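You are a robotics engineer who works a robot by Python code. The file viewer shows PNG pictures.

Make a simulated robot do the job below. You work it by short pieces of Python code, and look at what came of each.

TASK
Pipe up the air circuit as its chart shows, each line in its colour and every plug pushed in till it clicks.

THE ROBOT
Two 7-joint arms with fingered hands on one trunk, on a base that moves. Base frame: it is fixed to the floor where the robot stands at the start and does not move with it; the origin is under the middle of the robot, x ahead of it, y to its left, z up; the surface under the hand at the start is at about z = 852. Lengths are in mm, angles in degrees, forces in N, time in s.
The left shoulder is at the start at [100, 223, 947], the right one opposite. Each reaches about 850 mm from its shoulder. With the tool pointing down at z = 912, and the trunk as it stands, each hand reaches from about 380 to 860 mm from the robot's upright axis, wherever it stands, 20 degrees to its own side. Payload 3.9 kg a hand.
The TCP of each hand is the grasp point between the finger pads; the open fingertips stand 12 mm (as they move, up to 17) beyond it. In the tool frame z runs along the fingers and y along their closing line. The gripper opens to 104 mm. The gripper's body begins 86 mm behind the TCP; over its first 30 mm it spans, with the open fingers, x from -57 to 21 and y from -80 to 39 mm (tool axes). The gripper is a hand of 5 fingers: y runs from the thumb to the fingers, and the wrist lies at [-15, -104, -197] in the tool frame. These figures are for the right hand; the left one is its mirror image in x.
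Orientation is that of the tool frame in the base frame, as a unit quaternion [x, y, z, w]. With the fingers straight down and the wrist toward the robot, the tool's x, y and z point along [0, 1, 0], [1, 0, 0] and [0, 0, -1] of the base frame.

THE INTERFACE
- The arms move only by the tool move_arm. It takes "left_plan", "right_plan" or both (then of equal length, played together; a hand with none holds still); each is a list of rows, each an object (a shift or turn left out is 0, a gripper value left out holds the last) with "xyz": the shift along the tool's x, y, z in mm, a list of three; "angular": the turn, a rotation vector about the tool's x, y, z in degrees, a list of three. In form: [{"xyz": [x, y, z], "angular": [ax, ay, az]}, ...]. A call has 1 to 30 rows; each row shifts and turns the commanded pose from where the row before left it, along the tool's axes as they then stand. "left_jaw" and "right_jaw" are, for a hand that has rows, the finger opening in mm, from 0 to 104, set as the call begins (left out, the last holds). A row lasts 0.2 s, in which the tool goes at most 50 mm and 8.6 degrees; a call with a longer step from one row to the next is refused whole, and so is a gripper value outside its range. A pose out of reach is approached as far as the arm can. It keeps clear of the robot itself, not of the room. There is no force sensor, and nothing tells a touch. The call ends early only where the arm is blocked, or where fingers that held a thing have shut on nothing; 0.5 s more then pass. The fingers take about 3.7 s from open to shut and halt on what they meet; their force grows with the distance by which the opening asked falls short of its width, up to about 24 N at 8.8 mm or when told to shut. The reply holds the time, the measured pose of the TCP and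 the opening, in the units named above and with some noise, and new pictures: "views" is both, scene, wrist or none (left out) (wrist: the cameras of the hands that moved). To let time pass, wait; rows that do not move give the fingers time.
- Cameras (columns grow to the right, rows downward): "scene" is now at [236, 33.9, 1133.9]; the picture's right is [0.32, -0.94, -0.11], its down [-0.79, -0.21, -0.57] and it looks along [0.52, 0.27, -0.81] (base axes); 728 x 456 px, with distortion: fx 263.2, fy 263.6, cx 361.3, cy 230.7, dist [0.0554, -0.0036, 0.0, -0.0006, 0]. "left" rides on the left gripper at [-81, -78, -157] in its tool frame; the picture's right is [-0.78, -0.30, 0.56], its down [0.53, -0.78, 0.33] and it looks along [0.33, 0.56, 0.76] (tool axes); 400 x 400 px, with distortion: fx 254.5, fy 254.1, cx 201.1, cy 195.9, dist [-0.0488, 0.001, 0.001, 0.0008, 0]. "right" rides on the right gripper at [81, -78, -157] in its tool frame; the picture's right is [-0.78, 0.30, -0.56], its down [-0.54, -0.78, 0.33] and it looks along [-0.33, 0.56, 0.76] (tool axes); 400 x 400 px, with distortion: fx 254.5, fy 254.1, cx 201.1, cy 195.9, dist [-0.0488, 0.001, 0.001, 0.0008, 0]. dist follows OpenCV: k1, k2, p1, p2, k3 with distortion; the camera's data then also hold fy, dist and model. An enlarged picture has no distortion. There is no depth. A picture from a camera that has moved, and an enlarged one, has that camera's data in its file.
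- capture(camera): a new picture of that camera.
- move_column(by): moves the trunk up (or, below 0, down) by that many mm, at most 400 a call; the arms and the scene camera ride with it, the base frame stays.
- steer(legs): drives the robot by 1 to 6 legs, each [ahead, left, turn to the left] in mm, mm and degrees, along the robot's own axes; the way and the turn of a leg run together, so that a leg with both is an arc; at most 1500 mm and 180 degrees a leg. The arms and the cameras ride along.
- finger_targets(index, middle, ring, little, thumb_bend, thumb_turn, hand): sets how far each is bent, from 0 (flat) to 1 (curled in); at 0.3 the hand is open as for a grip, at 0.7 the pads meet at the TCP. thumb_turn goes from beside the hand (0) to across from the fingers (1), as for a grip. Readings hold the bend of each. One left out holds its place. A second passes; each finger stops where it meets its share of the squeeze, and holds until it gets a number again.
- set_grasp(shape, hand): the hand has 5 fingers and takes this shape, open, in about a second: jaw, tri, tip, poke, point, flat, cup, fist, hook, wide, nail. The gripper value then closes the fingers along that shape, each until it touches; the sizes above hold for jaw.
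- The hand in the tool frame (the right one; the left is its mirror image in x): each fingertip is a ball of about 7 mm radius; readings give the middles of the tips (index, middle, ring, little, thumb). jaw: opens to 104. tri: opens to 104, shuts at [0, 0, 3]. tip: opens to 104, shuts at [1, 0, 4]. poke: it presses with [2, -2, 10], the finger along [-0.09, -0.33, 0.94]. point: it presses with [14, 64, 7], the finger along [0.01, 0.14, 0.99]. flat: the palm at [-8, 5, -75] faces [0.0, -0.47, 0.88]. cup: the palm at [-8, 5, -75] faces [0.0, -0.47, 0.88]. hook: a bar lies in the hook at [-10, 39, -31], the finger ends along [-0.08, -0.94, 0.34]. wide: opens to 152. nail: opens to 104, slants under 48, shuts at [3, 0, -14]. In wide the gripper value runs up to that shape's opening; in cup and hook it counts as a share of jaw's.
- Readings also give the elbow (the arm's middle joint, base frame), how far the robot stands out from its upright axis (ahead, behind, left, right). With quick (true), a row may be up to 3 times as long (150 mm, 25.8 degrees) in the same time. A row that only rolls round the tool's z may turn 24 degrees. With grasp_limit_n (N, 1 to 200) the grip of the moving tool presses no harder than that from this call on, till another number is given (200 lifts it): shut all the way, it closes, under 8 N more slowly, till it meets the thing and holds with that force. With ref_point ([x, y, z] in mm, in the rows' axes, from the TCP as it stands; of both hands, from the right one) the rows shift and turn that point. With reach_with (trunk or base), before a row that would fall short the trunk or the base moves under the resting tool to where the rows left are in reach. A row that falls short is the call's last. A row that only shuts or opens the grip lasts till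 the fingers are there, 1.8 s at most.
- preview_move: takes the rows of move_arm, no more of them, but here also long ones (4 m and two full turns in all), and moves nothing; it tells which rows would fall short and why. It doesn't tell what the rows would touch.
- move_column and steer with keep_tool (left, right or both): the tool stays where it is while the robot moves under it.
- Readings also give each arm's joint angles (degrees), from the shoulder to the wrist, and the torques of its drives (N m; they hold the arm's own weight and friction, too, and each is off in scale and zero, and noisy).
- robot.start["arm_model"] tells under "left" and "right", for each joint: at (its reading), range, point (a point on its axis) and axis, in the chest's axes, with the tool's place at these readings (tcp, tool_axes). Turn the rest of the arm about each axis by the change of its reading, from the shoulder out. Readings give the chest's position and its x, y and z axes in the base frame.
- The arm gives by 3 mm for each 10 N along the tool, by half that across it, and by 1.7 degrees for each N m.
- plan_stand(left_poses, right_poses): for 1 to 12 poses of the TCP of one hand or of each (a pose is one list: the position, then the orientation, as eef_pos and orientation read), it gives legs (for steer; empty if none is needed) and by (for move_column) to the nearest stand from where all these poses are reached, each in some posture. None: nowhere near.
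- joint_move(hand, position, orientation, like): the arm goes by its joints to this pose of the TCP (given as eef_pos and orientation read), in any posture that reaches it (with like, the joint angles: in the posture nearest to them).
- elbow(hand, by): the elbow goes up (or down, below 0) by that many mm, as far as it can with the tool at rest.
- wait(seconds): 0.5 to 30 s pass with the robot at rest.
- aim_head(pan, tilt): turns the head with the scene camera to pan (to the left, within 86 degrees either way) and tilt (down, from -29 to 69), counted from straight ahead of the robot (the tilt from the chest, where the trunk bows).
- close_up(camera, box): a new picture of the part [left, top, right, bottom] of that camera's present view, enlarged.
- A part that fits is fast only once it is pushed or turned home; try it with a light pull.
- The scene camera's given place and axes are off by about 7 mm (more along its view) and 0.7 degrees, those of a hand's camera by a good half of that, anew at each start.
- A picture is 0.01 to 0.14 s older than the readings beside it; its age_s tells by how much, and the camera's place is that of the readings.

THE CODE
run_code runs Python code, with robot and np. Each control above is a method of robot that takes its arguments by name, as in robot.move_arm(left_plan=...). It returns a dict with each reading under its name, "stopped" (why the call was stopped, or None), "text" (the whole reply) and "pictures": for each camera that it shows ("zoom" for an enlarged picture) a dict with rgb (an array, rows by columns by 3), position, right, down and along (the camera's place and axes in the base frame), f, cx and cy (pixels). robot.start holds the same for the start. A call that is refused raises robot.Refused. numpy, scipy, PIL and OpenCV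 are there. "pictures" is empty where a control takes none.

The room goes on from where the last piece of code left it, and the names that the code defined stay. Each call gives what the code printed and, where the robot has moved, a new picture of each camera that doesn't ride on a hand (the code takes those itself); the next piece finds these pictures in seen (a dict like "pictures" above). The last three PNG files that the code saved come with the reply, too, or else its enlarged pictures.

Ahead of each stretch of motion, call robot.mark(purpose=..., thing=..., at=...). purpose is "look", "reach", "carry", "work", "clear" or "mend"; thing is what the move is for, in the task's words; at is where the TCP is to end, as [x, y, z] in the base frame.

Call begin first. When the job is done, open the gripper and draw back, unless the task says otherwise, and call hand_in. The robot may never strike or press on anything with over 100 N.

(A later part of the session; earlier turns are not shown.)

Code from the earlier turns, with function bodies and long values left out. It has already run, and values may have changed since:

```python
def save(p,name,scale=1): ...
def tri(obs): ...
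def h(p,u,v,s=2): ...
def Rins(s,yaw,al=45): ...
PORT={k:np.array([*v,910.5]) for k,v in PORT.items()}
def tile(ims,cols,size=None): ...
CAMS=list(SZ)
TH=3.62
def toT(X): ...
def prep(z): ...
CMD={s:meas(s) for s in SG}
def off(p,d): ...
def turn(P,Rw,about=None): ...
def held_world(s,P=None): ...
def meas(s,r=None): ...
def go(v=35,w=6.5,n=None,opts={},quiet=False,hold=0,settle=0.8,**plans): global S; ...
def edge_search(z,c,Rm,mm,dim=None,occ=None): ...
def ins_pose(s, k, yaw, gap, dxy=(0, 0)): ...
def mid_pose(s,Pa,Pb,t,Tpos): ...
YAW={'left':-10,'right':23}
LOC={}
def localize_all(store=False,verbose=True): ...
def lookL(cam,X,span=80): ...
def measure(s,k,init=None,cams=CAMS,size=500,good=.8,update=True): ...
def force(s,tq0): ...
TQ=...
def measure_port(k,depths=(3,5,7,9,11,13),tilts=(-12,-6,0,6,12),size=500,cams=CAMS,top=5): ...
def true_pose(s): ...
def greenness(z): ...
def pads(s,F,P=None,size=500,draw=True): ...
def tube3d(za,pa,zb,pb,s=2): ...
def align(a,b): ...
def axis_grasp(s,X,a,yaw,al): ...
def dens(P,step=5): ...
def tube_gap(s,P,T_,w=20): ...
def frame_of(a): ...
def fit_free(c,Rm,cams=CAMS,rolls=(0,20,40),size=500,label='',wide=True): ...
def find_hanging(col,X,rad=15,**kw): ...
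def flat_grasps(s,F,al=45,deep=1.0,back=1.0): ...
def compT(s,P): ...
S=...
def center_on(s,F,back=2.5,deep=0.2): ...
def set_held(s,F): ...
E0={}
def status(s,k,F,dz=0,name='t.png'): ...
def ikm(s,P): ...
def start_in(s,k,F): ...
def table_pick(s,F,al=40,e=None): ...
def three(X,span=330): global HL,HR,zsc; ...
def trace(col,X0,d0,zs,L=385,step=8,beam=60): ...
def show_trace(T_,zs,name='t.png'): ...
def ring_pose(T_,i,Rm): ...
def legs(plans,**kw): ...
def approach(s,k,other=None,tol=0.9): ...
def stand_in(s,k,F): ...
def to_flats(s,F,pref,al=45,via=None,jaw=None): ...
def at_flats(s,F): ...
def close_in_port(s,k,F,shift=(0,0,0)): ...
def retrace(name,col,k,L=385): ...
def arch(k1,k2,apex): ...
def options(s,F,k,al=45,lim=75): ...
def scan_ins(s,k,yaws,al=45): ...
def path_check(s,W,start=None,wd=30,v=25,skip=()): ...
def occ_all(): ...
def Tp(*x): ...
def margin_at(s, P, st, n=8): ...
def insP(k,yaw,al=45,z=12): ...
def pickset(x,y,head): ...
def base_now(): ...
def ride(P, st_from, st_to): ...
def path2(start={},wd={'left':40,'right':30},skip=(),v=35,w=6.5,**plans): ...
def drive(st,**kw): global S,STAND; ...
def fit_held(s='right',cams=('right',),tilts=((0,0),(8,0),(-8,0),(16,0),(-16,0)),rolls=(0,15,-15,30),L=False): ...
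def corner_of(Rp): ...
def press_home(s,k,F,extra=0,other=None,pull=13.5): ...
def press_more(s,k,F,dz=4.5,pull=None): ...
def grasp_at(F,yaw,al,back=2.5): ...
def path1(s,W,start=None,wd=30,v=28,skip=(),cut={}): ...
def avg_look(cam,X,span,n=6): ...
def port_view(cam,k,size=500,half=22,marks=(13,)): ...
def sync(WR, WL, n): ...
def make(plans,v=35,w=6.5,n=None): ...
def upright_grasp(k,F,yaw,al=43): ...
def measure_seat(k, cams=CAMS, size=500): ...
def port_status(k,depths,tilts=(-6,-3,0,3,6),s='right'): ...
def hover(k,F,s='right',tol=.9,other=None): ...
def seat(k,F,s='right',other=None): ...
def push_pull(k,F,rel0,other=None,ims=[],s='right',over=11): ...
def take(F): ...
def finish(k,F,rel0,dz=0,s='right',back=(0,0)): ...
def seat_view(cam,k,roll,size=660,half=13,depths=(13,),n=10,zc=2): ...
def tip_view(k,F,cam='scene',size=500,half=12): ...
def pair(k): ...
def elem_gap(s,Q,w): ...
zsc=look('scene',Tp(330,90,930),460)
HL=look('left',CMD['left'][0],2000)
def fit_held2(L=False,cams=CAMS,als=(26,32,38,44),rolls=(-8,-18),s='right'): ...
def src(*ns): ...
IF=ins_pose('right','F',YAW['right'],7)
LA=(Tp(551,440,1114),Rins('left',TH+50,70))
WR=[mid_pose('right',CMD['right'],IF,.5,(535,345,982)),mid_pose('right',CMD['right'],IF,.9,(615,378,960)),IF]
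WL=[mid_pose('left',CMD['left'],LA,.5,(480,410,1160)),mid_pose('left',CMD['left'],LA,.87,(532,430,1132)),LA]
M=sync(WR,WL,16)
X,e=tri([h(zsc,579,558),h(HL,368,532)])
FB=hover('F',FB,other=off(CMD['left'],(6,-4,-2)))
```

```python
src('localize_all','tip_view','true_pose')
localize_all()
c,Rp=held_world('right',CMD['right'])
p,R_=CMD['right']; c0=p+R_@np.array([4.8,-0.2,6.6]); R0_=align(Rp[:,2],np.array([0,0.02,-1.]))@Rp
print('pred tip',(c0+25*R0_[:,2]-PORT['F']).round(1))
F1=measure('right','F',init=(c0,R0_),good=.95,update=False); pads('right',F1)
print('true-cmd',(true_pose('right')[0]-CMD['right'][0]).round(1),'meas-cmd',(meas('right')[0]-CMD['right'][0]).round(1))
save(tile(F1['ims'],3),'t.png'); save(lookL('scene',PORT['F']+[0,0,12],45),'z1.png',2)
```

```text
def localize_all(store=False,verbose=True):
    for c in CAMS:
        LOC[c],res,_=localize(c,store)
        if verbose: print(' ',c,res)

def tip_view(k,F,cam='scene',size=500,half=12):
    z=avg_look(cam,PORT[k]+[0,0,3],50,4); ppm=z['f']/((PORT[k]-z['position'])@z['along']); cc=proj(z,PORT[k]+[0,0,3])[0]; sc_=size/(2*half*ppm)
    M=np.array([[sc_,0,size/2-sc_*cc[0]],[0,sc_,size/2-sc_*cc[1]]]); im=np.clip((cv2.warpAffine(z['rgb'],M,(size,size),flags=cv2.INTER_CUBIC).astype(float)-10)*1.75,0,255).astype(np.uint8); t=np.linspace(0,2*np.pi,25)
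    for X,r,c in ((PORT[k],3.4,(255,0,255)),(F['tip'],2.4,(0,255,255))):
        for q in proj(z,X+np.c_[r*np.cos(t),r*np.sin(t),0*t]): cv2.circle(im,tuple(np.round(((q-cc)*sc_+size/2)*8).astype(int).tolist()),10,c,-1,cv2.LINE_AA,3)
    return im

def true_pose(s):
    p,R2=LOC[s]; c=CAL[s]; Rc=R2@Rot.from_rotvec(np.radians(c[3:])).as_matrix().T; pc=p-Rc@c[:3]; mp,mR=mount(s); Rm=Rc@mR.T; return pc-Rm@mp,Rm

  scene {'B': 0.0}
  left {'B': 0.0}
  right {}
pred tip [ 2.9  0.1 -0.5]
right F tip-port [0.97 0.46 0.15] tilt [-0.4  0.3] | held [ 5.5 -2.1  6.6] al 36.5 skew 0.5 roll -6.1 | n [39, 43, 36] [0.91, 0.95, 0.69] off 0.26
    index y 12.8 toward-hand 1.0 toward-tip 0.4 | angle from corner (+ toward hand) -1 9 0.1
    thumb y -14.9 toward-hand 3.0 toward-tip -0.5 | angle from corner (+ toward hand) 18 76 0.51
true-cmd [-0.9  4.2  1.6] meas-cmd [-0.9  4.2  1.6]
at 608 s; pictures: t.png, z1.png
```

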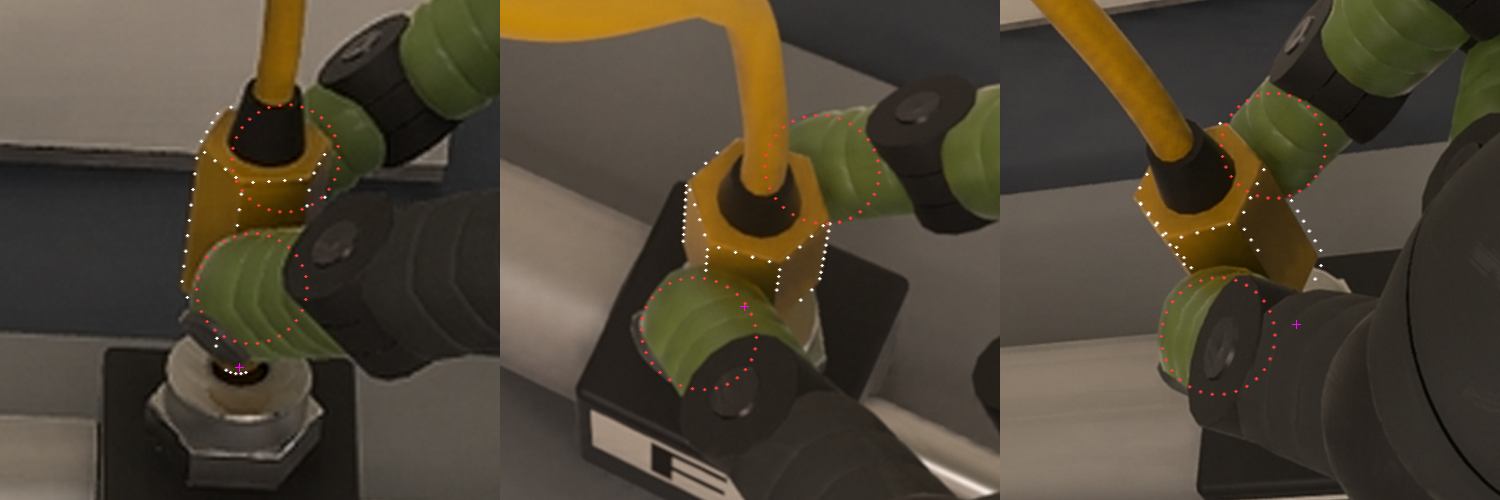

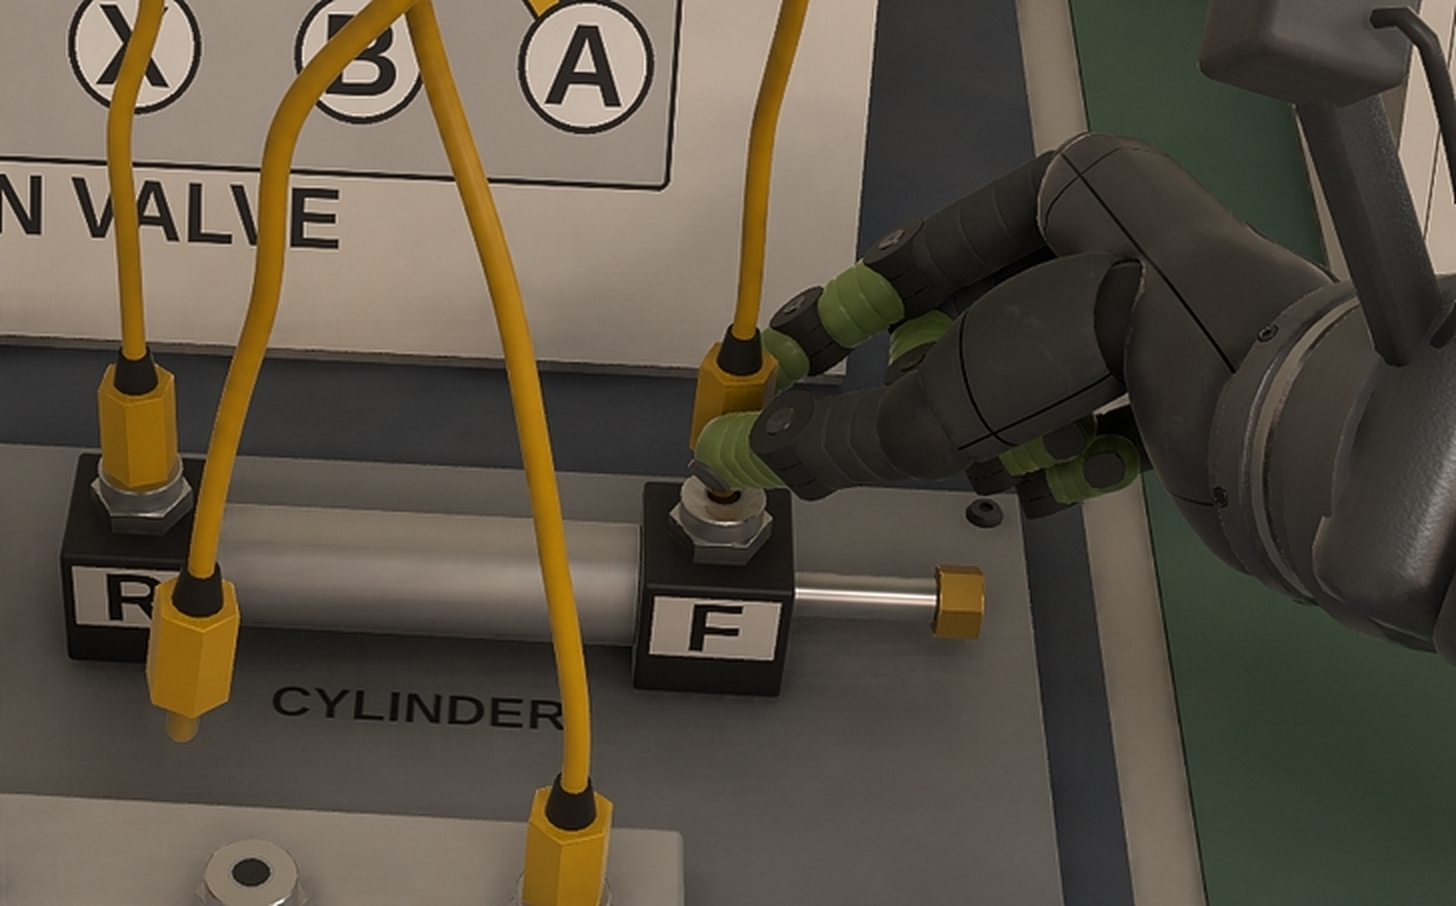

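```python
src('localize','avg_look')
for i in range(2):
    localize_all(verbose=False)
    F1=measure('right','F',init=(F1['c'],F1['R']),cams=('scene','left'),good=.95,update=False)
save(tile(F1['ims'][:2]+[tip_view('F',F1)],3),'t.png')
```

```text
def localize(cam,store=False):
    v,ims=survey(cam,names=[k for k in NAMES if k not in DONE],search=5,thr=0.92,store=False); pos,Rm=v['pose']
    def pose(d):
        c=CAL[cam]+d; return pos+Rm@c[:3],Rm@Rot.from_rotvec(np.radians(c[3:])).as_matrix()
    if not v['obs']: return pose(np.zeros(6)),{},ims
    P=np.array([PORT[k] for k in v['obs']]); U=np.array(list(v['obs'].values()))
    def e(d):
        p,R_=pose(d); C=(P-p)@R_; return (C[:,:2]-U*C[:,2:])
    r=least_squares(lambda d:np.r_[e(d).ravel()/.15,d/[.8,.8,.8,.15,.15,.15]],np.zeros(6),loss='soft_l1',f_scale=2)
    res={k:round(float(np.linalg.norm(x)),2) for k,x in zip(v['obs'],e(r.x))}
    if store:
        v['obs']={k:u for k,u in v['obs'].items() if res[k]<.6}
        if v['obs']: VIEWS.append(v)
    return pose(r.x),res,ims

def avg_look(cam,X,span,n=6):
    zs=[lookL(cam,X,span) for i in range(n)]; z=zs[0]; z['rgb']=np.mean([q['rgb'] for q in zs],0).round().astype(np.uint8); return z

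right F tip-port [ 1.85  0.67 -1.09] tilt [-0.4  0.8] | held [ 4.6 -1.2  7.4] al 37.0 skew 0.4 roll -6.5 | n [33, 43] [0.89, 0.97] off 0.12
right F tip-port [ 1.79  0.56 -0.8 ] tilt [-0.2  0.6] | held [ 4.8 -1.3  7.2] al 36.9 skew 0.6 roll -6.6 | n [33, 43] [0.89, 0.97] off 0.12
at 608 s; pictures: t.png
```

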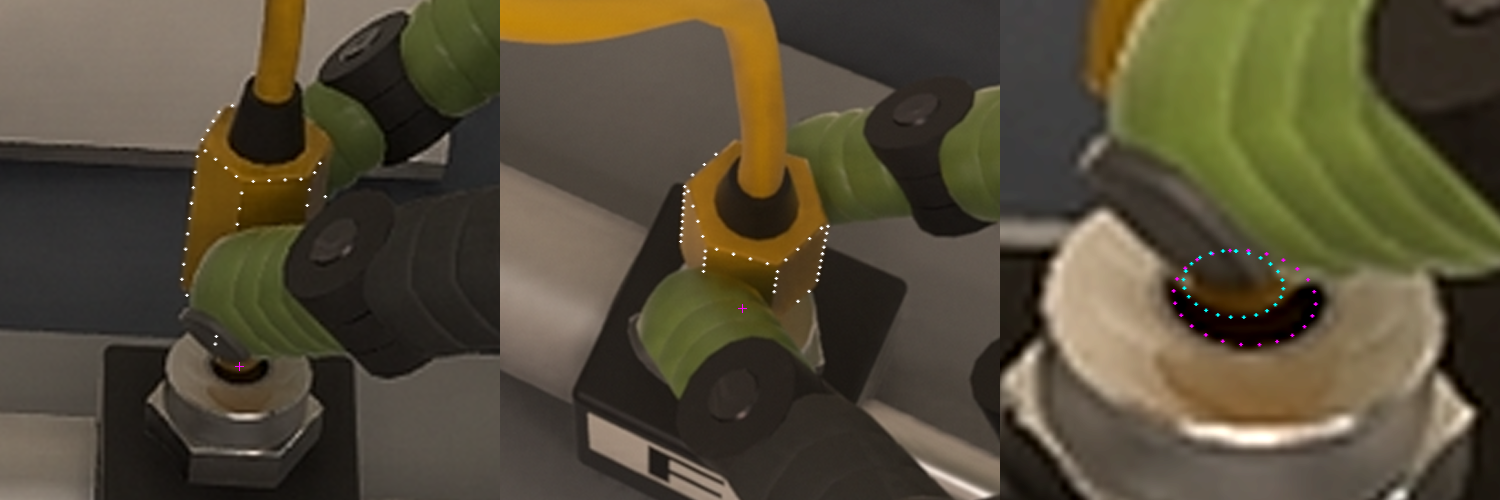

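```python
set_held('right',F1); s='right'; p,Rm=CMD[s]
TQ[s]=np.array(S[s+'_joint torques']); E0[s]=true_pose(s)[0]-CMD[s][0]
go(right=[(p+[-1.6,-.4,-1.2],Rm),(p+[-2.0,-.4,-4.0],Rm)],n=3,settle=0.3,quiet=True)
localize_all()
FB=measure_port('F',depths=(1,3,4,5,6),tilts=(-4,0,4),cams=('scene','left')); pads('right',FB); print(force('right',TQ['right']).round(1))
F2=measure_port('F',depths=(1,3,4,5,6),tilts=(-4,0,4))
save(tile(FB['ims'][:2]+[F2['ims'][2]],3),'t.png')
```

```text
scene {'B': 0.0}
  left {'B': 0.0}
  right {}
F tip-port [ 0.02 -0.04 -3.51] tilt [-0.4  0.3] corner heading(T) 39.5 n [31, 41] [0.91, 0.98]
    index y 13.8 toward-hand 2.5 toward-tip -0.3 | angle from corner (+ toward hand) 4 7 0.12
    thumb y -14.9 toward-hand 3.2 toward-tip -0.3 | angle from corner (+ toward hand) 18 56 0.21
[ 0.5  1.  -1.8]
F tip-port [-0.32  0.08 -0.5 ] tilt [-0.1  1. ] corner heading(T) 37.4 n [34, 44, 38] [0.76, 0.95, 0.95]
at 609 s; pictures: scene, t.png
```

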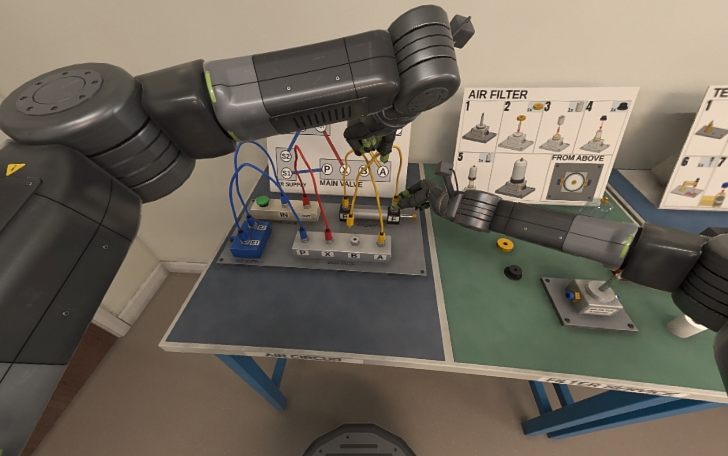

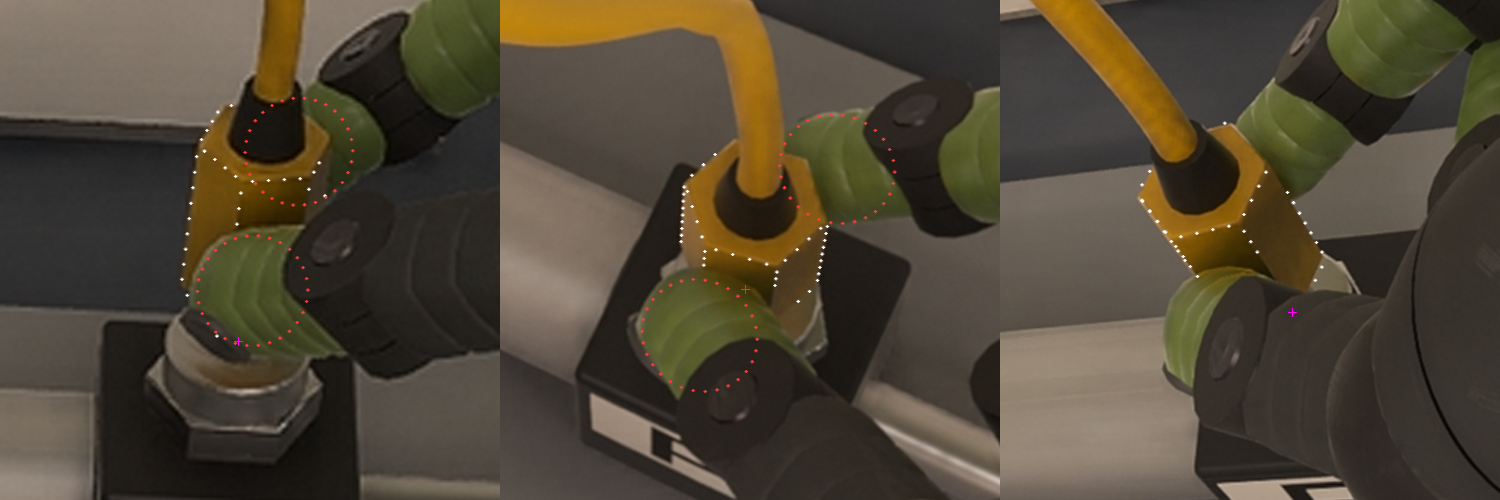

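```python
robot.mark(purpose='reach',thing='flats of the yellow plug standing in F',at=CMD['right'][0].round().tolist())
go(right=[off(CMD['right'],(0,0,-1.2))],n=1,hold=2,opts=dict(right_jaw=30),settle=0.5,quiet=True)
localize_all()
SL=('scene','left')
FB=measure_port('F',depths=(3,4,5),tilts=(-12,-6,0,6,12),cams=SL); pads('right',FB)
F2=measure_port('F',depths=(3,4,5),tilts=(-12,-6,0,6,12))
save(tile(FB['ims'][:2]+[F2['ims'][2]],3),'t.png')
```

```text
scene {'B': 0.0}
  left {'B': 0.0}
  right {}
F tip-port [ 0.32  0.08 -3.5 ] tilt [6.6 6.4] corner heading(T) 38.6 n [44, 67] [0.94, 0.84]
    index y 25.3 toward-hand -0.3 toward-tip 6.7 | angle from corner (+ toward hand) -7 35 0.16
    thumb y -22.1 toward-hand 0.4 toward-tip -1.0 | angle from corner (+ toward hand) 8 66 0.2
F tip-port [ 0.03  0.17 -3.32] tilt [6.5 6.3] corner heading(T) 38.2 n [44, 67, 67] [0.94, 0.83, 0.82]
at 610 s; pictures: scene, t.png
```

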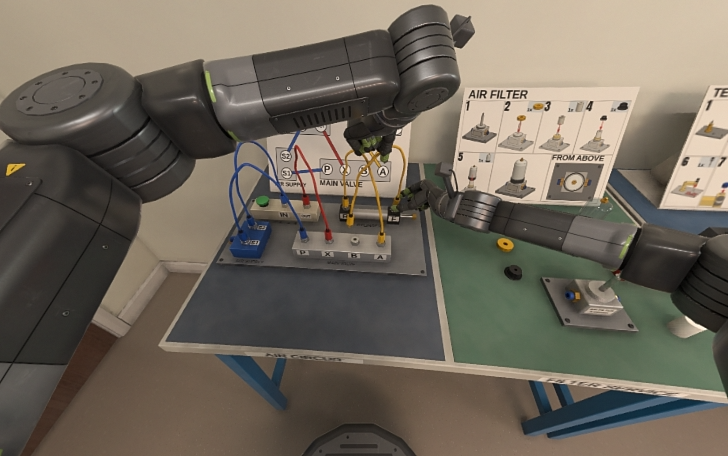

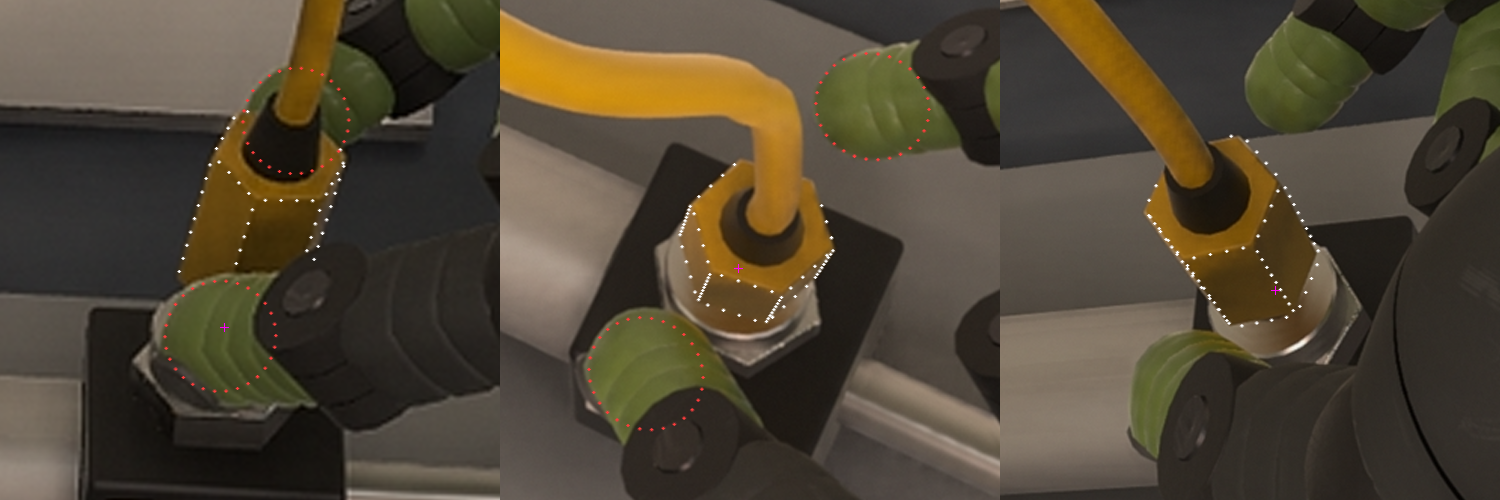

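```python
FB=F2
print((true_pose('right')[0]-CMD['right'][0]).round(1))
G=upright_grasp('F',FB,8.5); print(toT(G[0]).round(1),toT(CMD['right'][0]).round(1))
robot.mark(purpose='reach',thing='flats of the yellow plug standing in F',at=G[0].round().tolist())
go(right=[G],n=6,settle=0.5)
localize_all(); FB=measure_port('F',depths=(3,4,5),tilts=(-12,-6,0,6,12)); pads('right',FB); print(FB['va']); save(tile(FB['ims'],3),'t.png')
```

```text
[-0.3  3.9  1.5]
[639.1 387.9 934.4] [638.8 388.5 927.9]
right at [611.3 430.9 936.9] err [-2.   3.5  2.5] (reply [-0.9  3.7  2. ] ) rot [ 0.7 -0.3  0.2] w 29.7 q [ 108   27 -146   74 -131  -18  -57] elb [ 331  132 1244]
  scene {'B': 0.0}
  left {'B': 0.01}
  right {'B': 0.02}
F tip-port [-1.16  0.41 -2.85] tilt [6.3 6.8] corner heading(T) 40.8 n [50, 68, 67] [0.88, 0.58, 0.76]
    index y 24.6 toward-hand 1.5 toward-tip -1.2 | angle from corner (+ toward hand) -24 63 0.11
    thumb y -19.5 toward-hand 1.9 toward-tip -7.5 | angle from corner (+ toward hand) 33 88 0.15
27.203894083131942
at 612 s; pictures: scene, t.png
```

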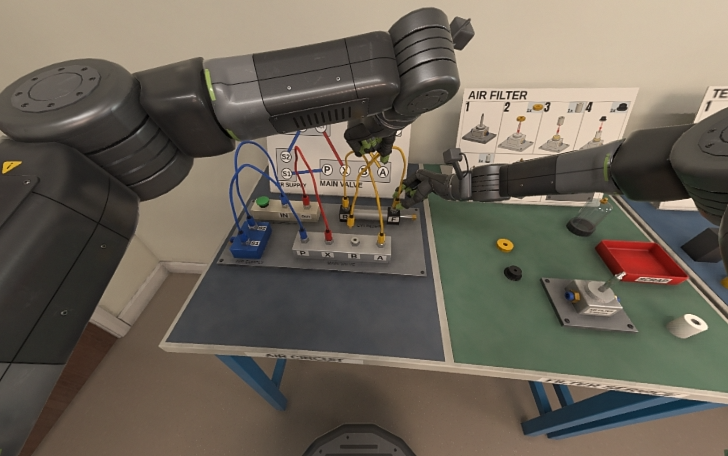

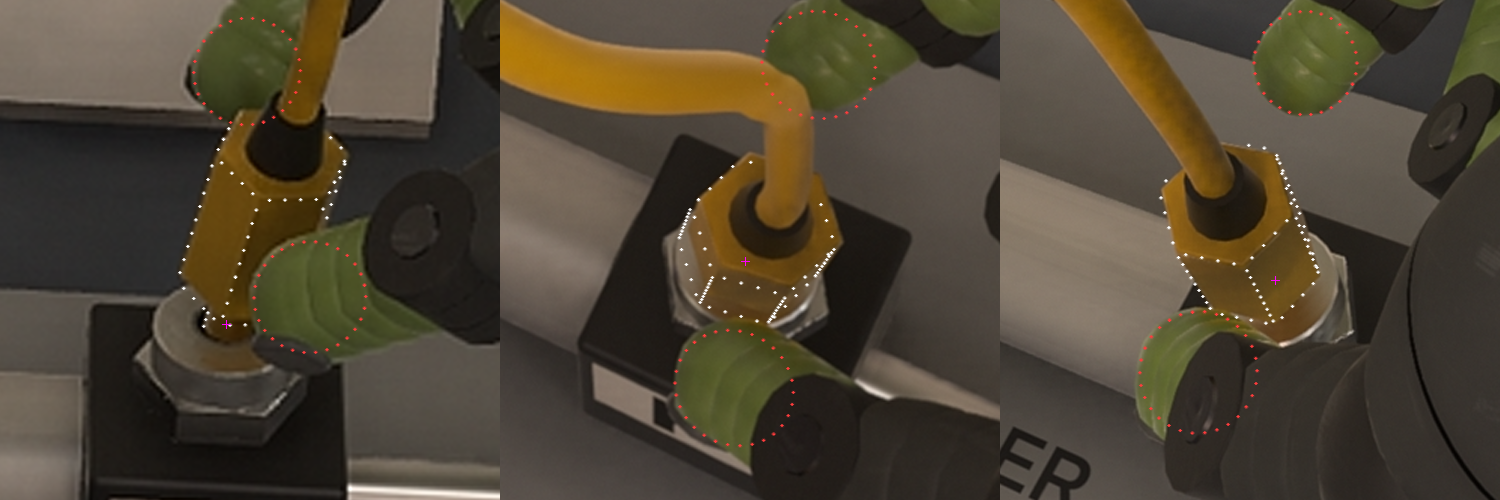

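```python
def cam_offset(z,c,Rm,rad=3.5,occ=None):
    z=prep(z)
    def sc(u,v,mm=.7):
        e=edge_search(z,c+u*z['right']+v*z['down'],Rm,mm,None,occ); return (.5*e['w']+.5*e['g0']*e['vis']).sum()/(10+e['vis'].sum())
    g=np.arange(-rad,rad+.01,.7); s0,u,v=max((sc(u,v),u,v) for u in g for v in g)
    for st in (.35,.15):
        s0,u,v=max((sc(u+a*st,v+b*st,.4),u+a*st,v+b*st) for a in (-1,0,1) for b in (-1,0,1))
    return u,v,s0
def shift_cam(cam,c,u,v):
    p,R_=LOC[cam]; a=c+u*R_[:,0]+v*R_[:,1]-p; b=c-p; LOC[cam]=(p,align(a/np.linalg.norm(a),b/np.linalg.norm(b))@R_)
def relock(F,cams=CAMS,apply=True):
    occ=occ_all()
    for cam in cams:
        z=lookL(cam,F['c']); o=occ[np.linalg.norm(np.cross(occ[:,:3]-F['c'],(z['position']-F['c'])/np.linalg.norm(z['position']-F['c'])),axis=1)<occ[:,3]+35]
        u,v,s0=cam_offset(z,F['c'],F['R'],occ=o if len(o) else None); print('  ',cam,round(u,2),round(v,2),round(s0,2))
        if apply: shift_cam(cam,F['c'],u,v)
for i in range(2):
    localize_all(verbose=False); relock(F2)
FB=fit_free(F2['c'],F2['R'],rolls=(0,),wide=False); FB['d']=FB['tip']-PORT['F']; print(FB['d'].round(2),np.degrees(FB['a'][:2]).round(1)); pads('right',FB); print(FB['va']); save(tile(FB['ims'],3),'t.png')
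print([toT(b-PORT['F']).round(1) for b in FB['balls']], toT(FB['c']-PORT['F']).round(1))
```

```text
scene 0.55 -0.2 0.77
   left 0.55 -0.35 0.77
   right -0.55 0.7 0.64
   scene 0.55 -0.35 0.78
   left 0.55 -0.35 0.78
   right -0.55 0.7 0.63
 T [636.9 395.1 929.7] axis [ 0.13  0.11 -0.99] n [49, 68, 67] [0.93, 0.81, 0.76] off 0.14
[ 0.39  0.5  -3.57] [7.  6.7]
    index y 24.9 toward-hand 1.2 toward-tip -0.3 | angle from corner (+ toward hand) -26 69 0.12
    thumb y -20.6 toward-hand 1.4 toward-tip -7.9 | angle from corner (+ toward hand) 32 89 0.22
28.52367882704941
[array([21.7, -0.1, 24.8]), array([-23.9,  -7.3,  25.8])] [-2.8 -2.3 21.1]
at 612 s; pictures: t.png
```

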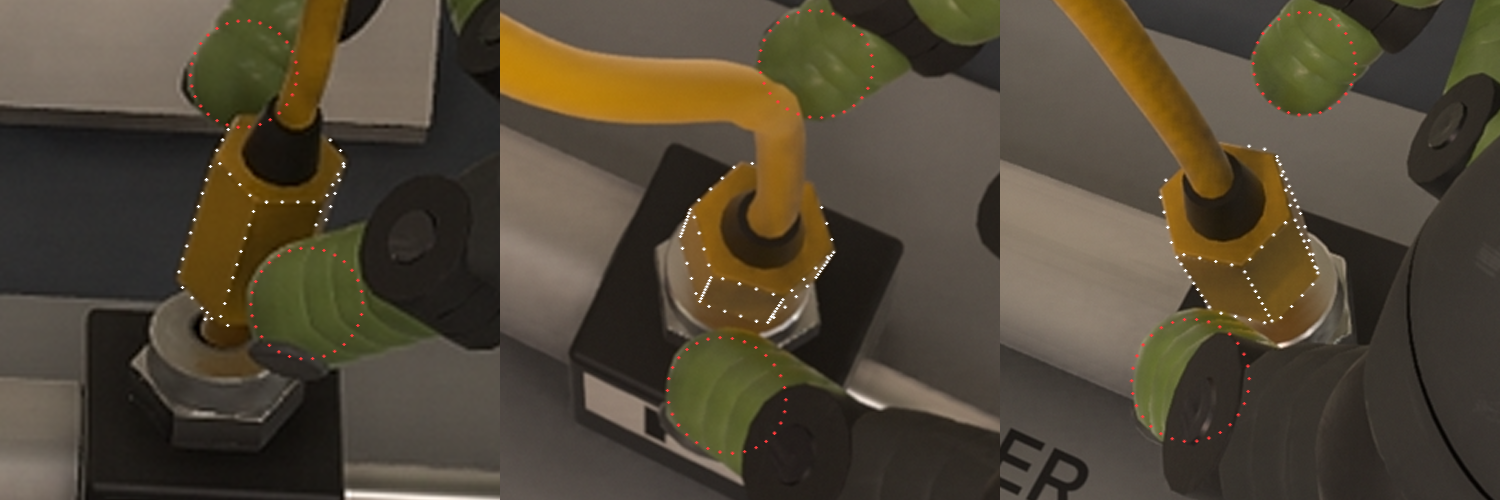

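```python
robot.mark(purpose='reach',thing='flats of the yellow plug standing in F',at=off(CMD['right'],(0.8,1.4,-1))[0].round().tolist())
s='right'; TQ[s]=np.array(S[s+'_joint torques']); E0[s]=true_pose(s)[0]-CMD[s][0]
go(right=[off(CMD[s],(0.8,1.4,-1))],n=1,hold=2,opts=dict(right_jaw=0,grasp_limit_n=21),settle=0.5,quiet=True)
FB=port_status('F',(3,4,5),tilts=(-6,-3,0,3,6)); print(FB['va'],S['right_gripper_width']); save(tile(FB['ims'],3),'t.png')
```

```text
F tip-port [ 0.43 -0.1  -3.22] tilt [4.5 6. ] corner heading(T) 42.0 n [40, 41, 30] [0.85, 0.99, 0.94]
    index y 11.7 toward-hand -0.7 toward-tip -1.4 | angle from corner (+ toward hand) -30 21 0.12
    thumb y -14.2 toward-hand 0.2 toward-tip -3.9 | angle from corner (+ toward hand) 27 73 0.18
    force [-0.8 -0.7  0.1] give [-0.7 -1.3 -0. ] plug z - cmd z -3.2 centre [-1.52 -2.71]
26.26406708116609 7.9
at 613 s; pictures: scene, t.png
```

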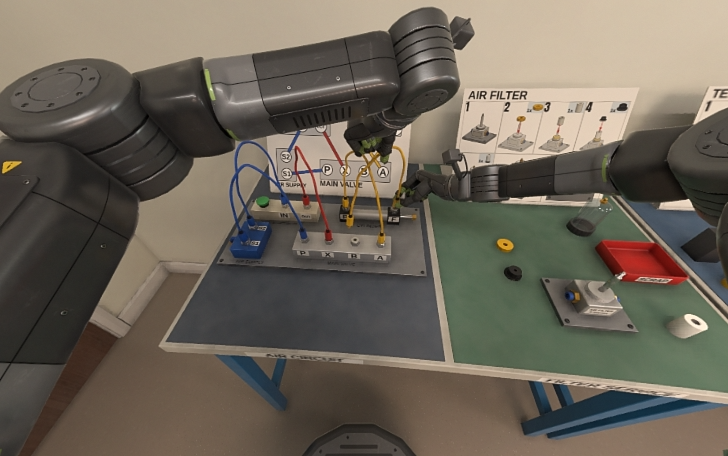

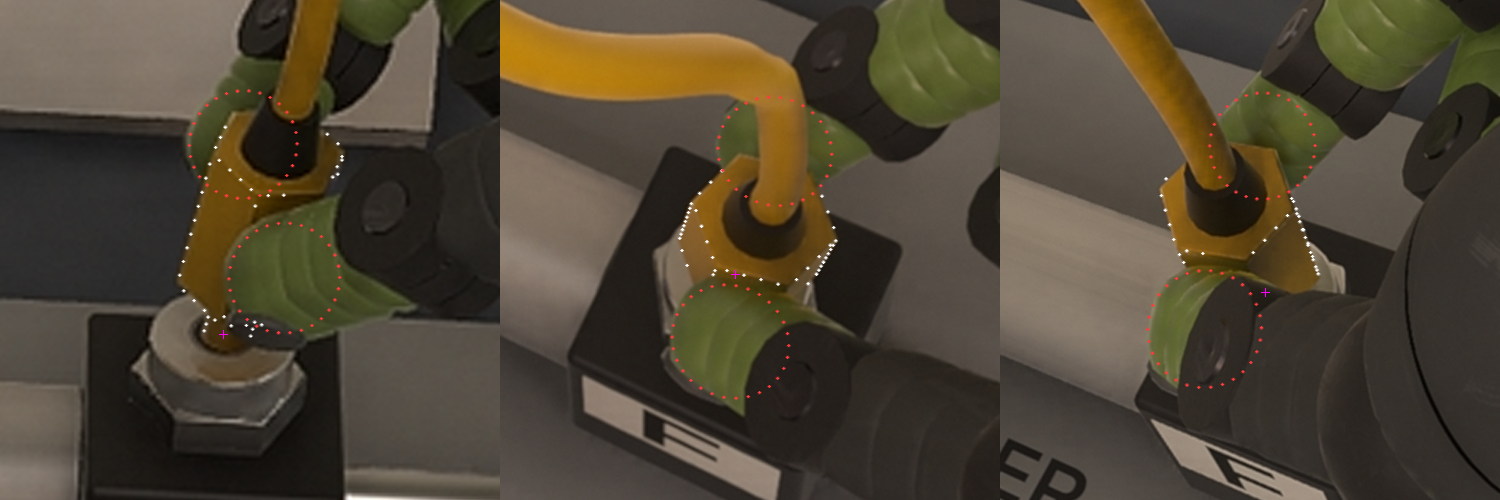

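```python
rel0=FB['rel']
robot.mark(purpose='work',thing='push yellow plug into F',at=(CMD['right'][0]+[1.5,2.7,-10.5]).round().tolist())
a_t=np.array([np.radians(1.0),0,-1.]); a_t/=np.linalg.norm(a_t)
U=turn(CMD['right'],align(FB['a'],a_t),about=FB['tip']); dz=U[0][2]-CMD['right'][0][2]; print((U[0]-CMD['right'][0]).round(1))
rel0=rel0-dz+0.2
go(right=[U,off(U,(0,0,-3))],left=[off(CMD['left'],(5,-3,-2))],n=4,settle=0.4,quiet=True)
FB=port_status('F',(3,4,5,6,7),tilts=(-4,0,4)); print(rel0); save(tile(FB['ims'],3),'t.png')
```

```text
[1.7 3.  0.6]
F tip-port [-0.26 -0.25 -3.81] tilt [-1.9 -1.1] corner heading(T) 44.2 n [43, 37, 26] [0.82, 0.97, 0.9]
    index y 11.0 toward-hand -1.9 toward-tip -2.0 | angle from corner (+ toward hand) -34 0 0
    thumb y -13.0 toward-hand 0.4 toward-tip -3.5 | angle from corner (+ toward hand) 26 69 0.26
    force [ 1.3 -0.2 -2.5] give [-0.4  0.1  1.2] plug z - cmd z -1.3 centre [0.55 0.22]
-3.657913943996891
at 614 s; pictures: scene, t.png
```

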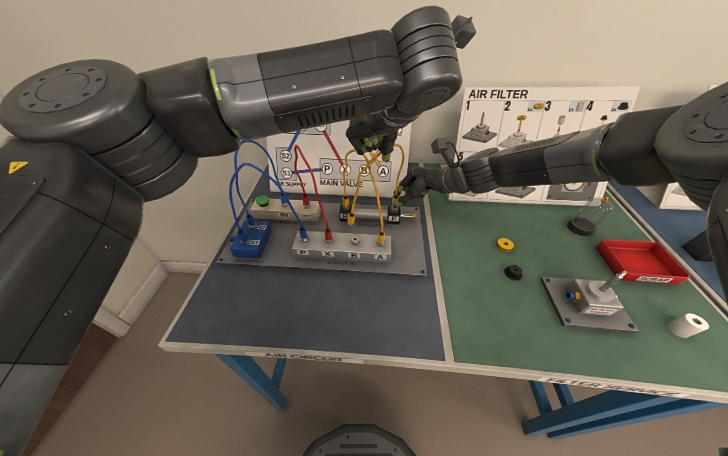

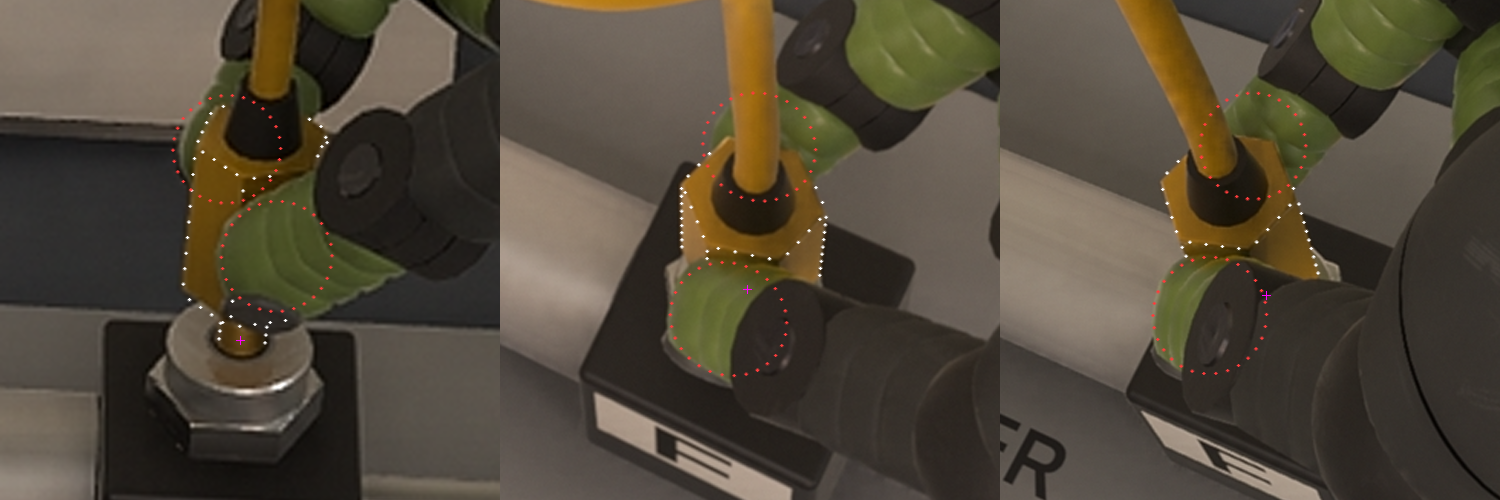

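```python
rel0=-3.0; k='F'; p,Rm=CMD['right']; e=np.r_[np.clip(PORT[k][:2]-FB['c'][:2],-2.5,2.5),0]; zc=PORT[k][2]+25-13.7-rel0
go(right=[(p+e-[0.3,0,4],Rm),(np.r_[(p+e)[:2]-[1.5,0],zc-10.5],Rm)],n=7,opts=dict(grasp_limit_n=24),settle=0.3,quiet=True)
FB=port_status('F',(8,10,12,13,14),tilts=(-3,0,3)); x=measure_seat('F'); save(tile(FB['ims']+[port_view('scene','F'),port_view('left','F'),port_view('scene','R')],3),'t.png')
```

```text
F tip-port [ -1.23  -0.59 -13.8 ] tilt [-3.8 -1.6] corner heading(T) 41.5 n [42, 39, 26] [0.82, 0.92, 0.8]
    index y 11.2 toward-hand -0.6 toward-tip -0.8 | angle from corner (+ toward hand) -30 0 0
    thumb y -12.6 toward-hand -0.4 toward-tip -2.2 | angle from corner (+ toward hand) 25 68 0.21
    force [  0.4  -0.3 -12.8] give [ 1.9 -1.   8.1] plug z - cmd z 7.3 centre [0.41 0.09]
F depth 13.90 tilt -2.0 -0.5 score 0.79 [np.float64(13.9), np.float64(11.9), np.float64(12.2)] 3
at 616 s; pictures: scene, t.png
```

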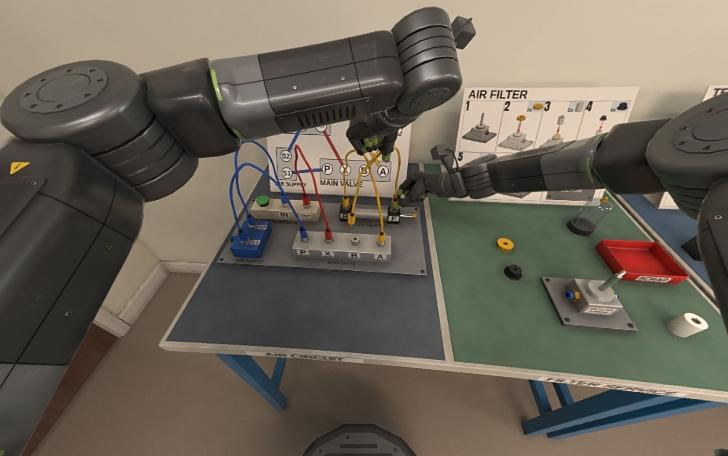

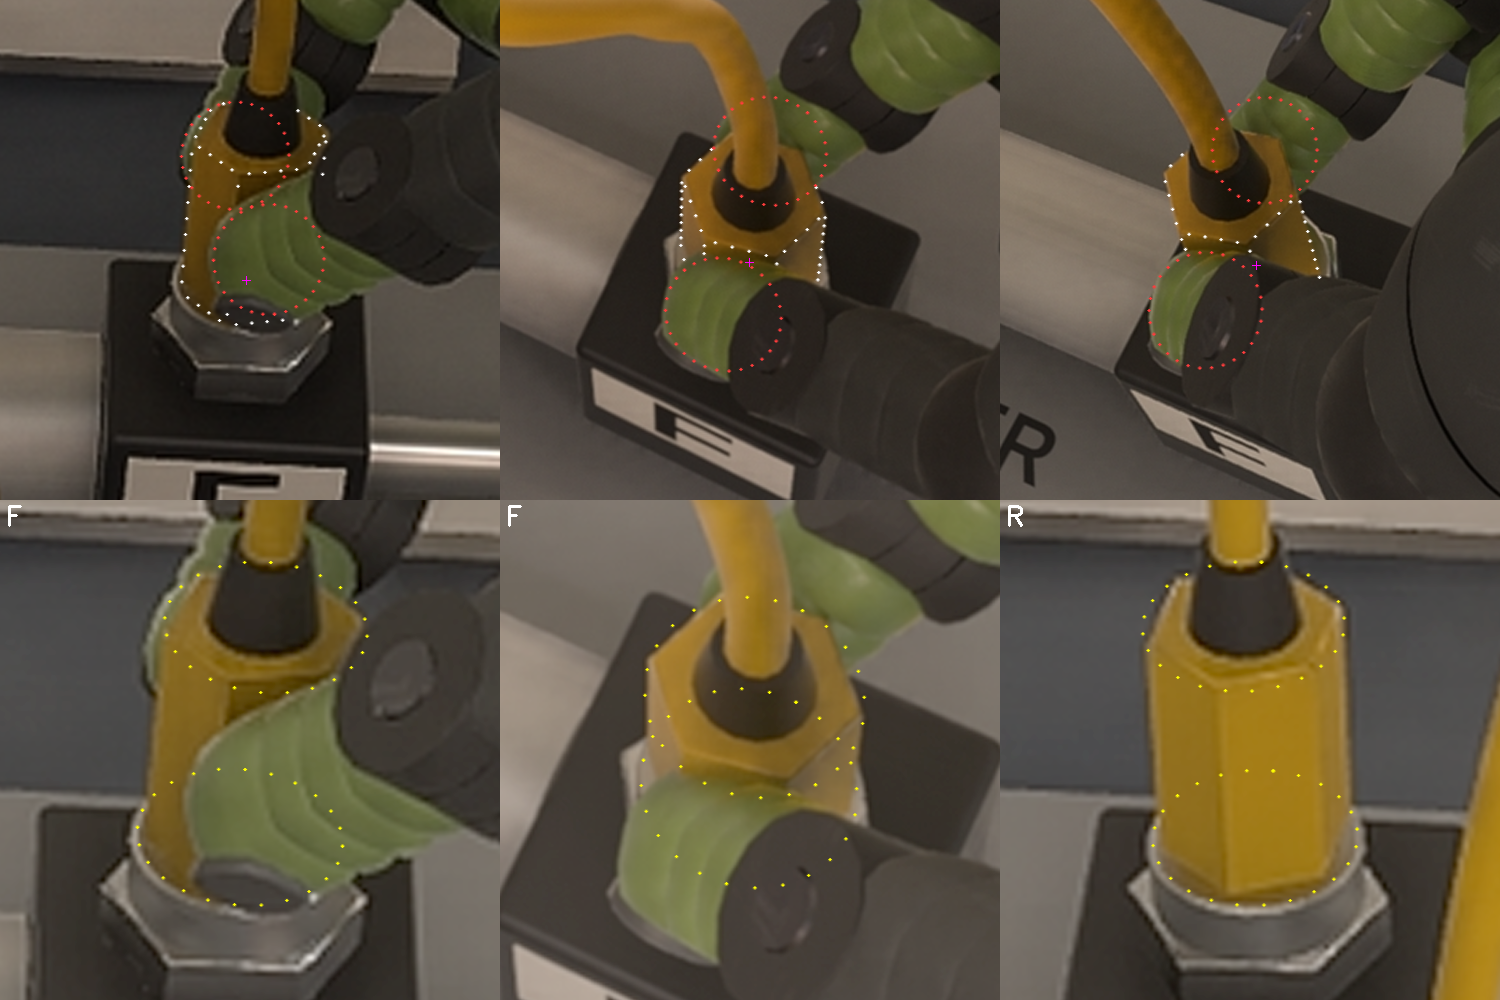

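```python
robot.mark(purpose='work',thing='light pull on the plug in F',at=np.r_[CMD['right'][0][:2],zc+1.6].round().tolist())
go(right=[(np.r_[CMD['right'][0][:2]+[1.3,0],zc+1.6],Rm)],n=4,settle=0.3,quiet=True)
FB=port_status('F',(10,12,13,14),tilts=(-3,0,3)); x=measure_seat('F'); save(tile(FB['ims']+[port_view('scene','F'),port_view('left','F'),port_view('scene','R')],3),'t.png')
three(Tp(560,440,1000),420)
```

```text
F tip-port [ -1.27  -0.38 -13.76] tilt [-2.9  0.3] corner heading(T) 43.8 n [36, 39, 26] [0.85, 0.93, 0.88]
    index y 11.2 toward-hand -2.0 toward-tip -2.9 | angle from corner (+ toward hand) -35 0 0
    thumb y -13.0 toward-hand 0.7 toward-tip -4.1 | angle from corner (+ toward hand) 28 69 0.21
    force [ 0.5 -3.5  7.4] give [ 0.  -0.3 -1.4] plug z - cmd z -4.7 centre [ 0.01 -0.51]
F depth 14.00 tilt -1.5 1.0 score 0.82 [np.float64(14.0), np.float64(15.3), np.float64(12.4)] 3
at 618 s; pictures: scene, t.png, z1.png, h.png
```

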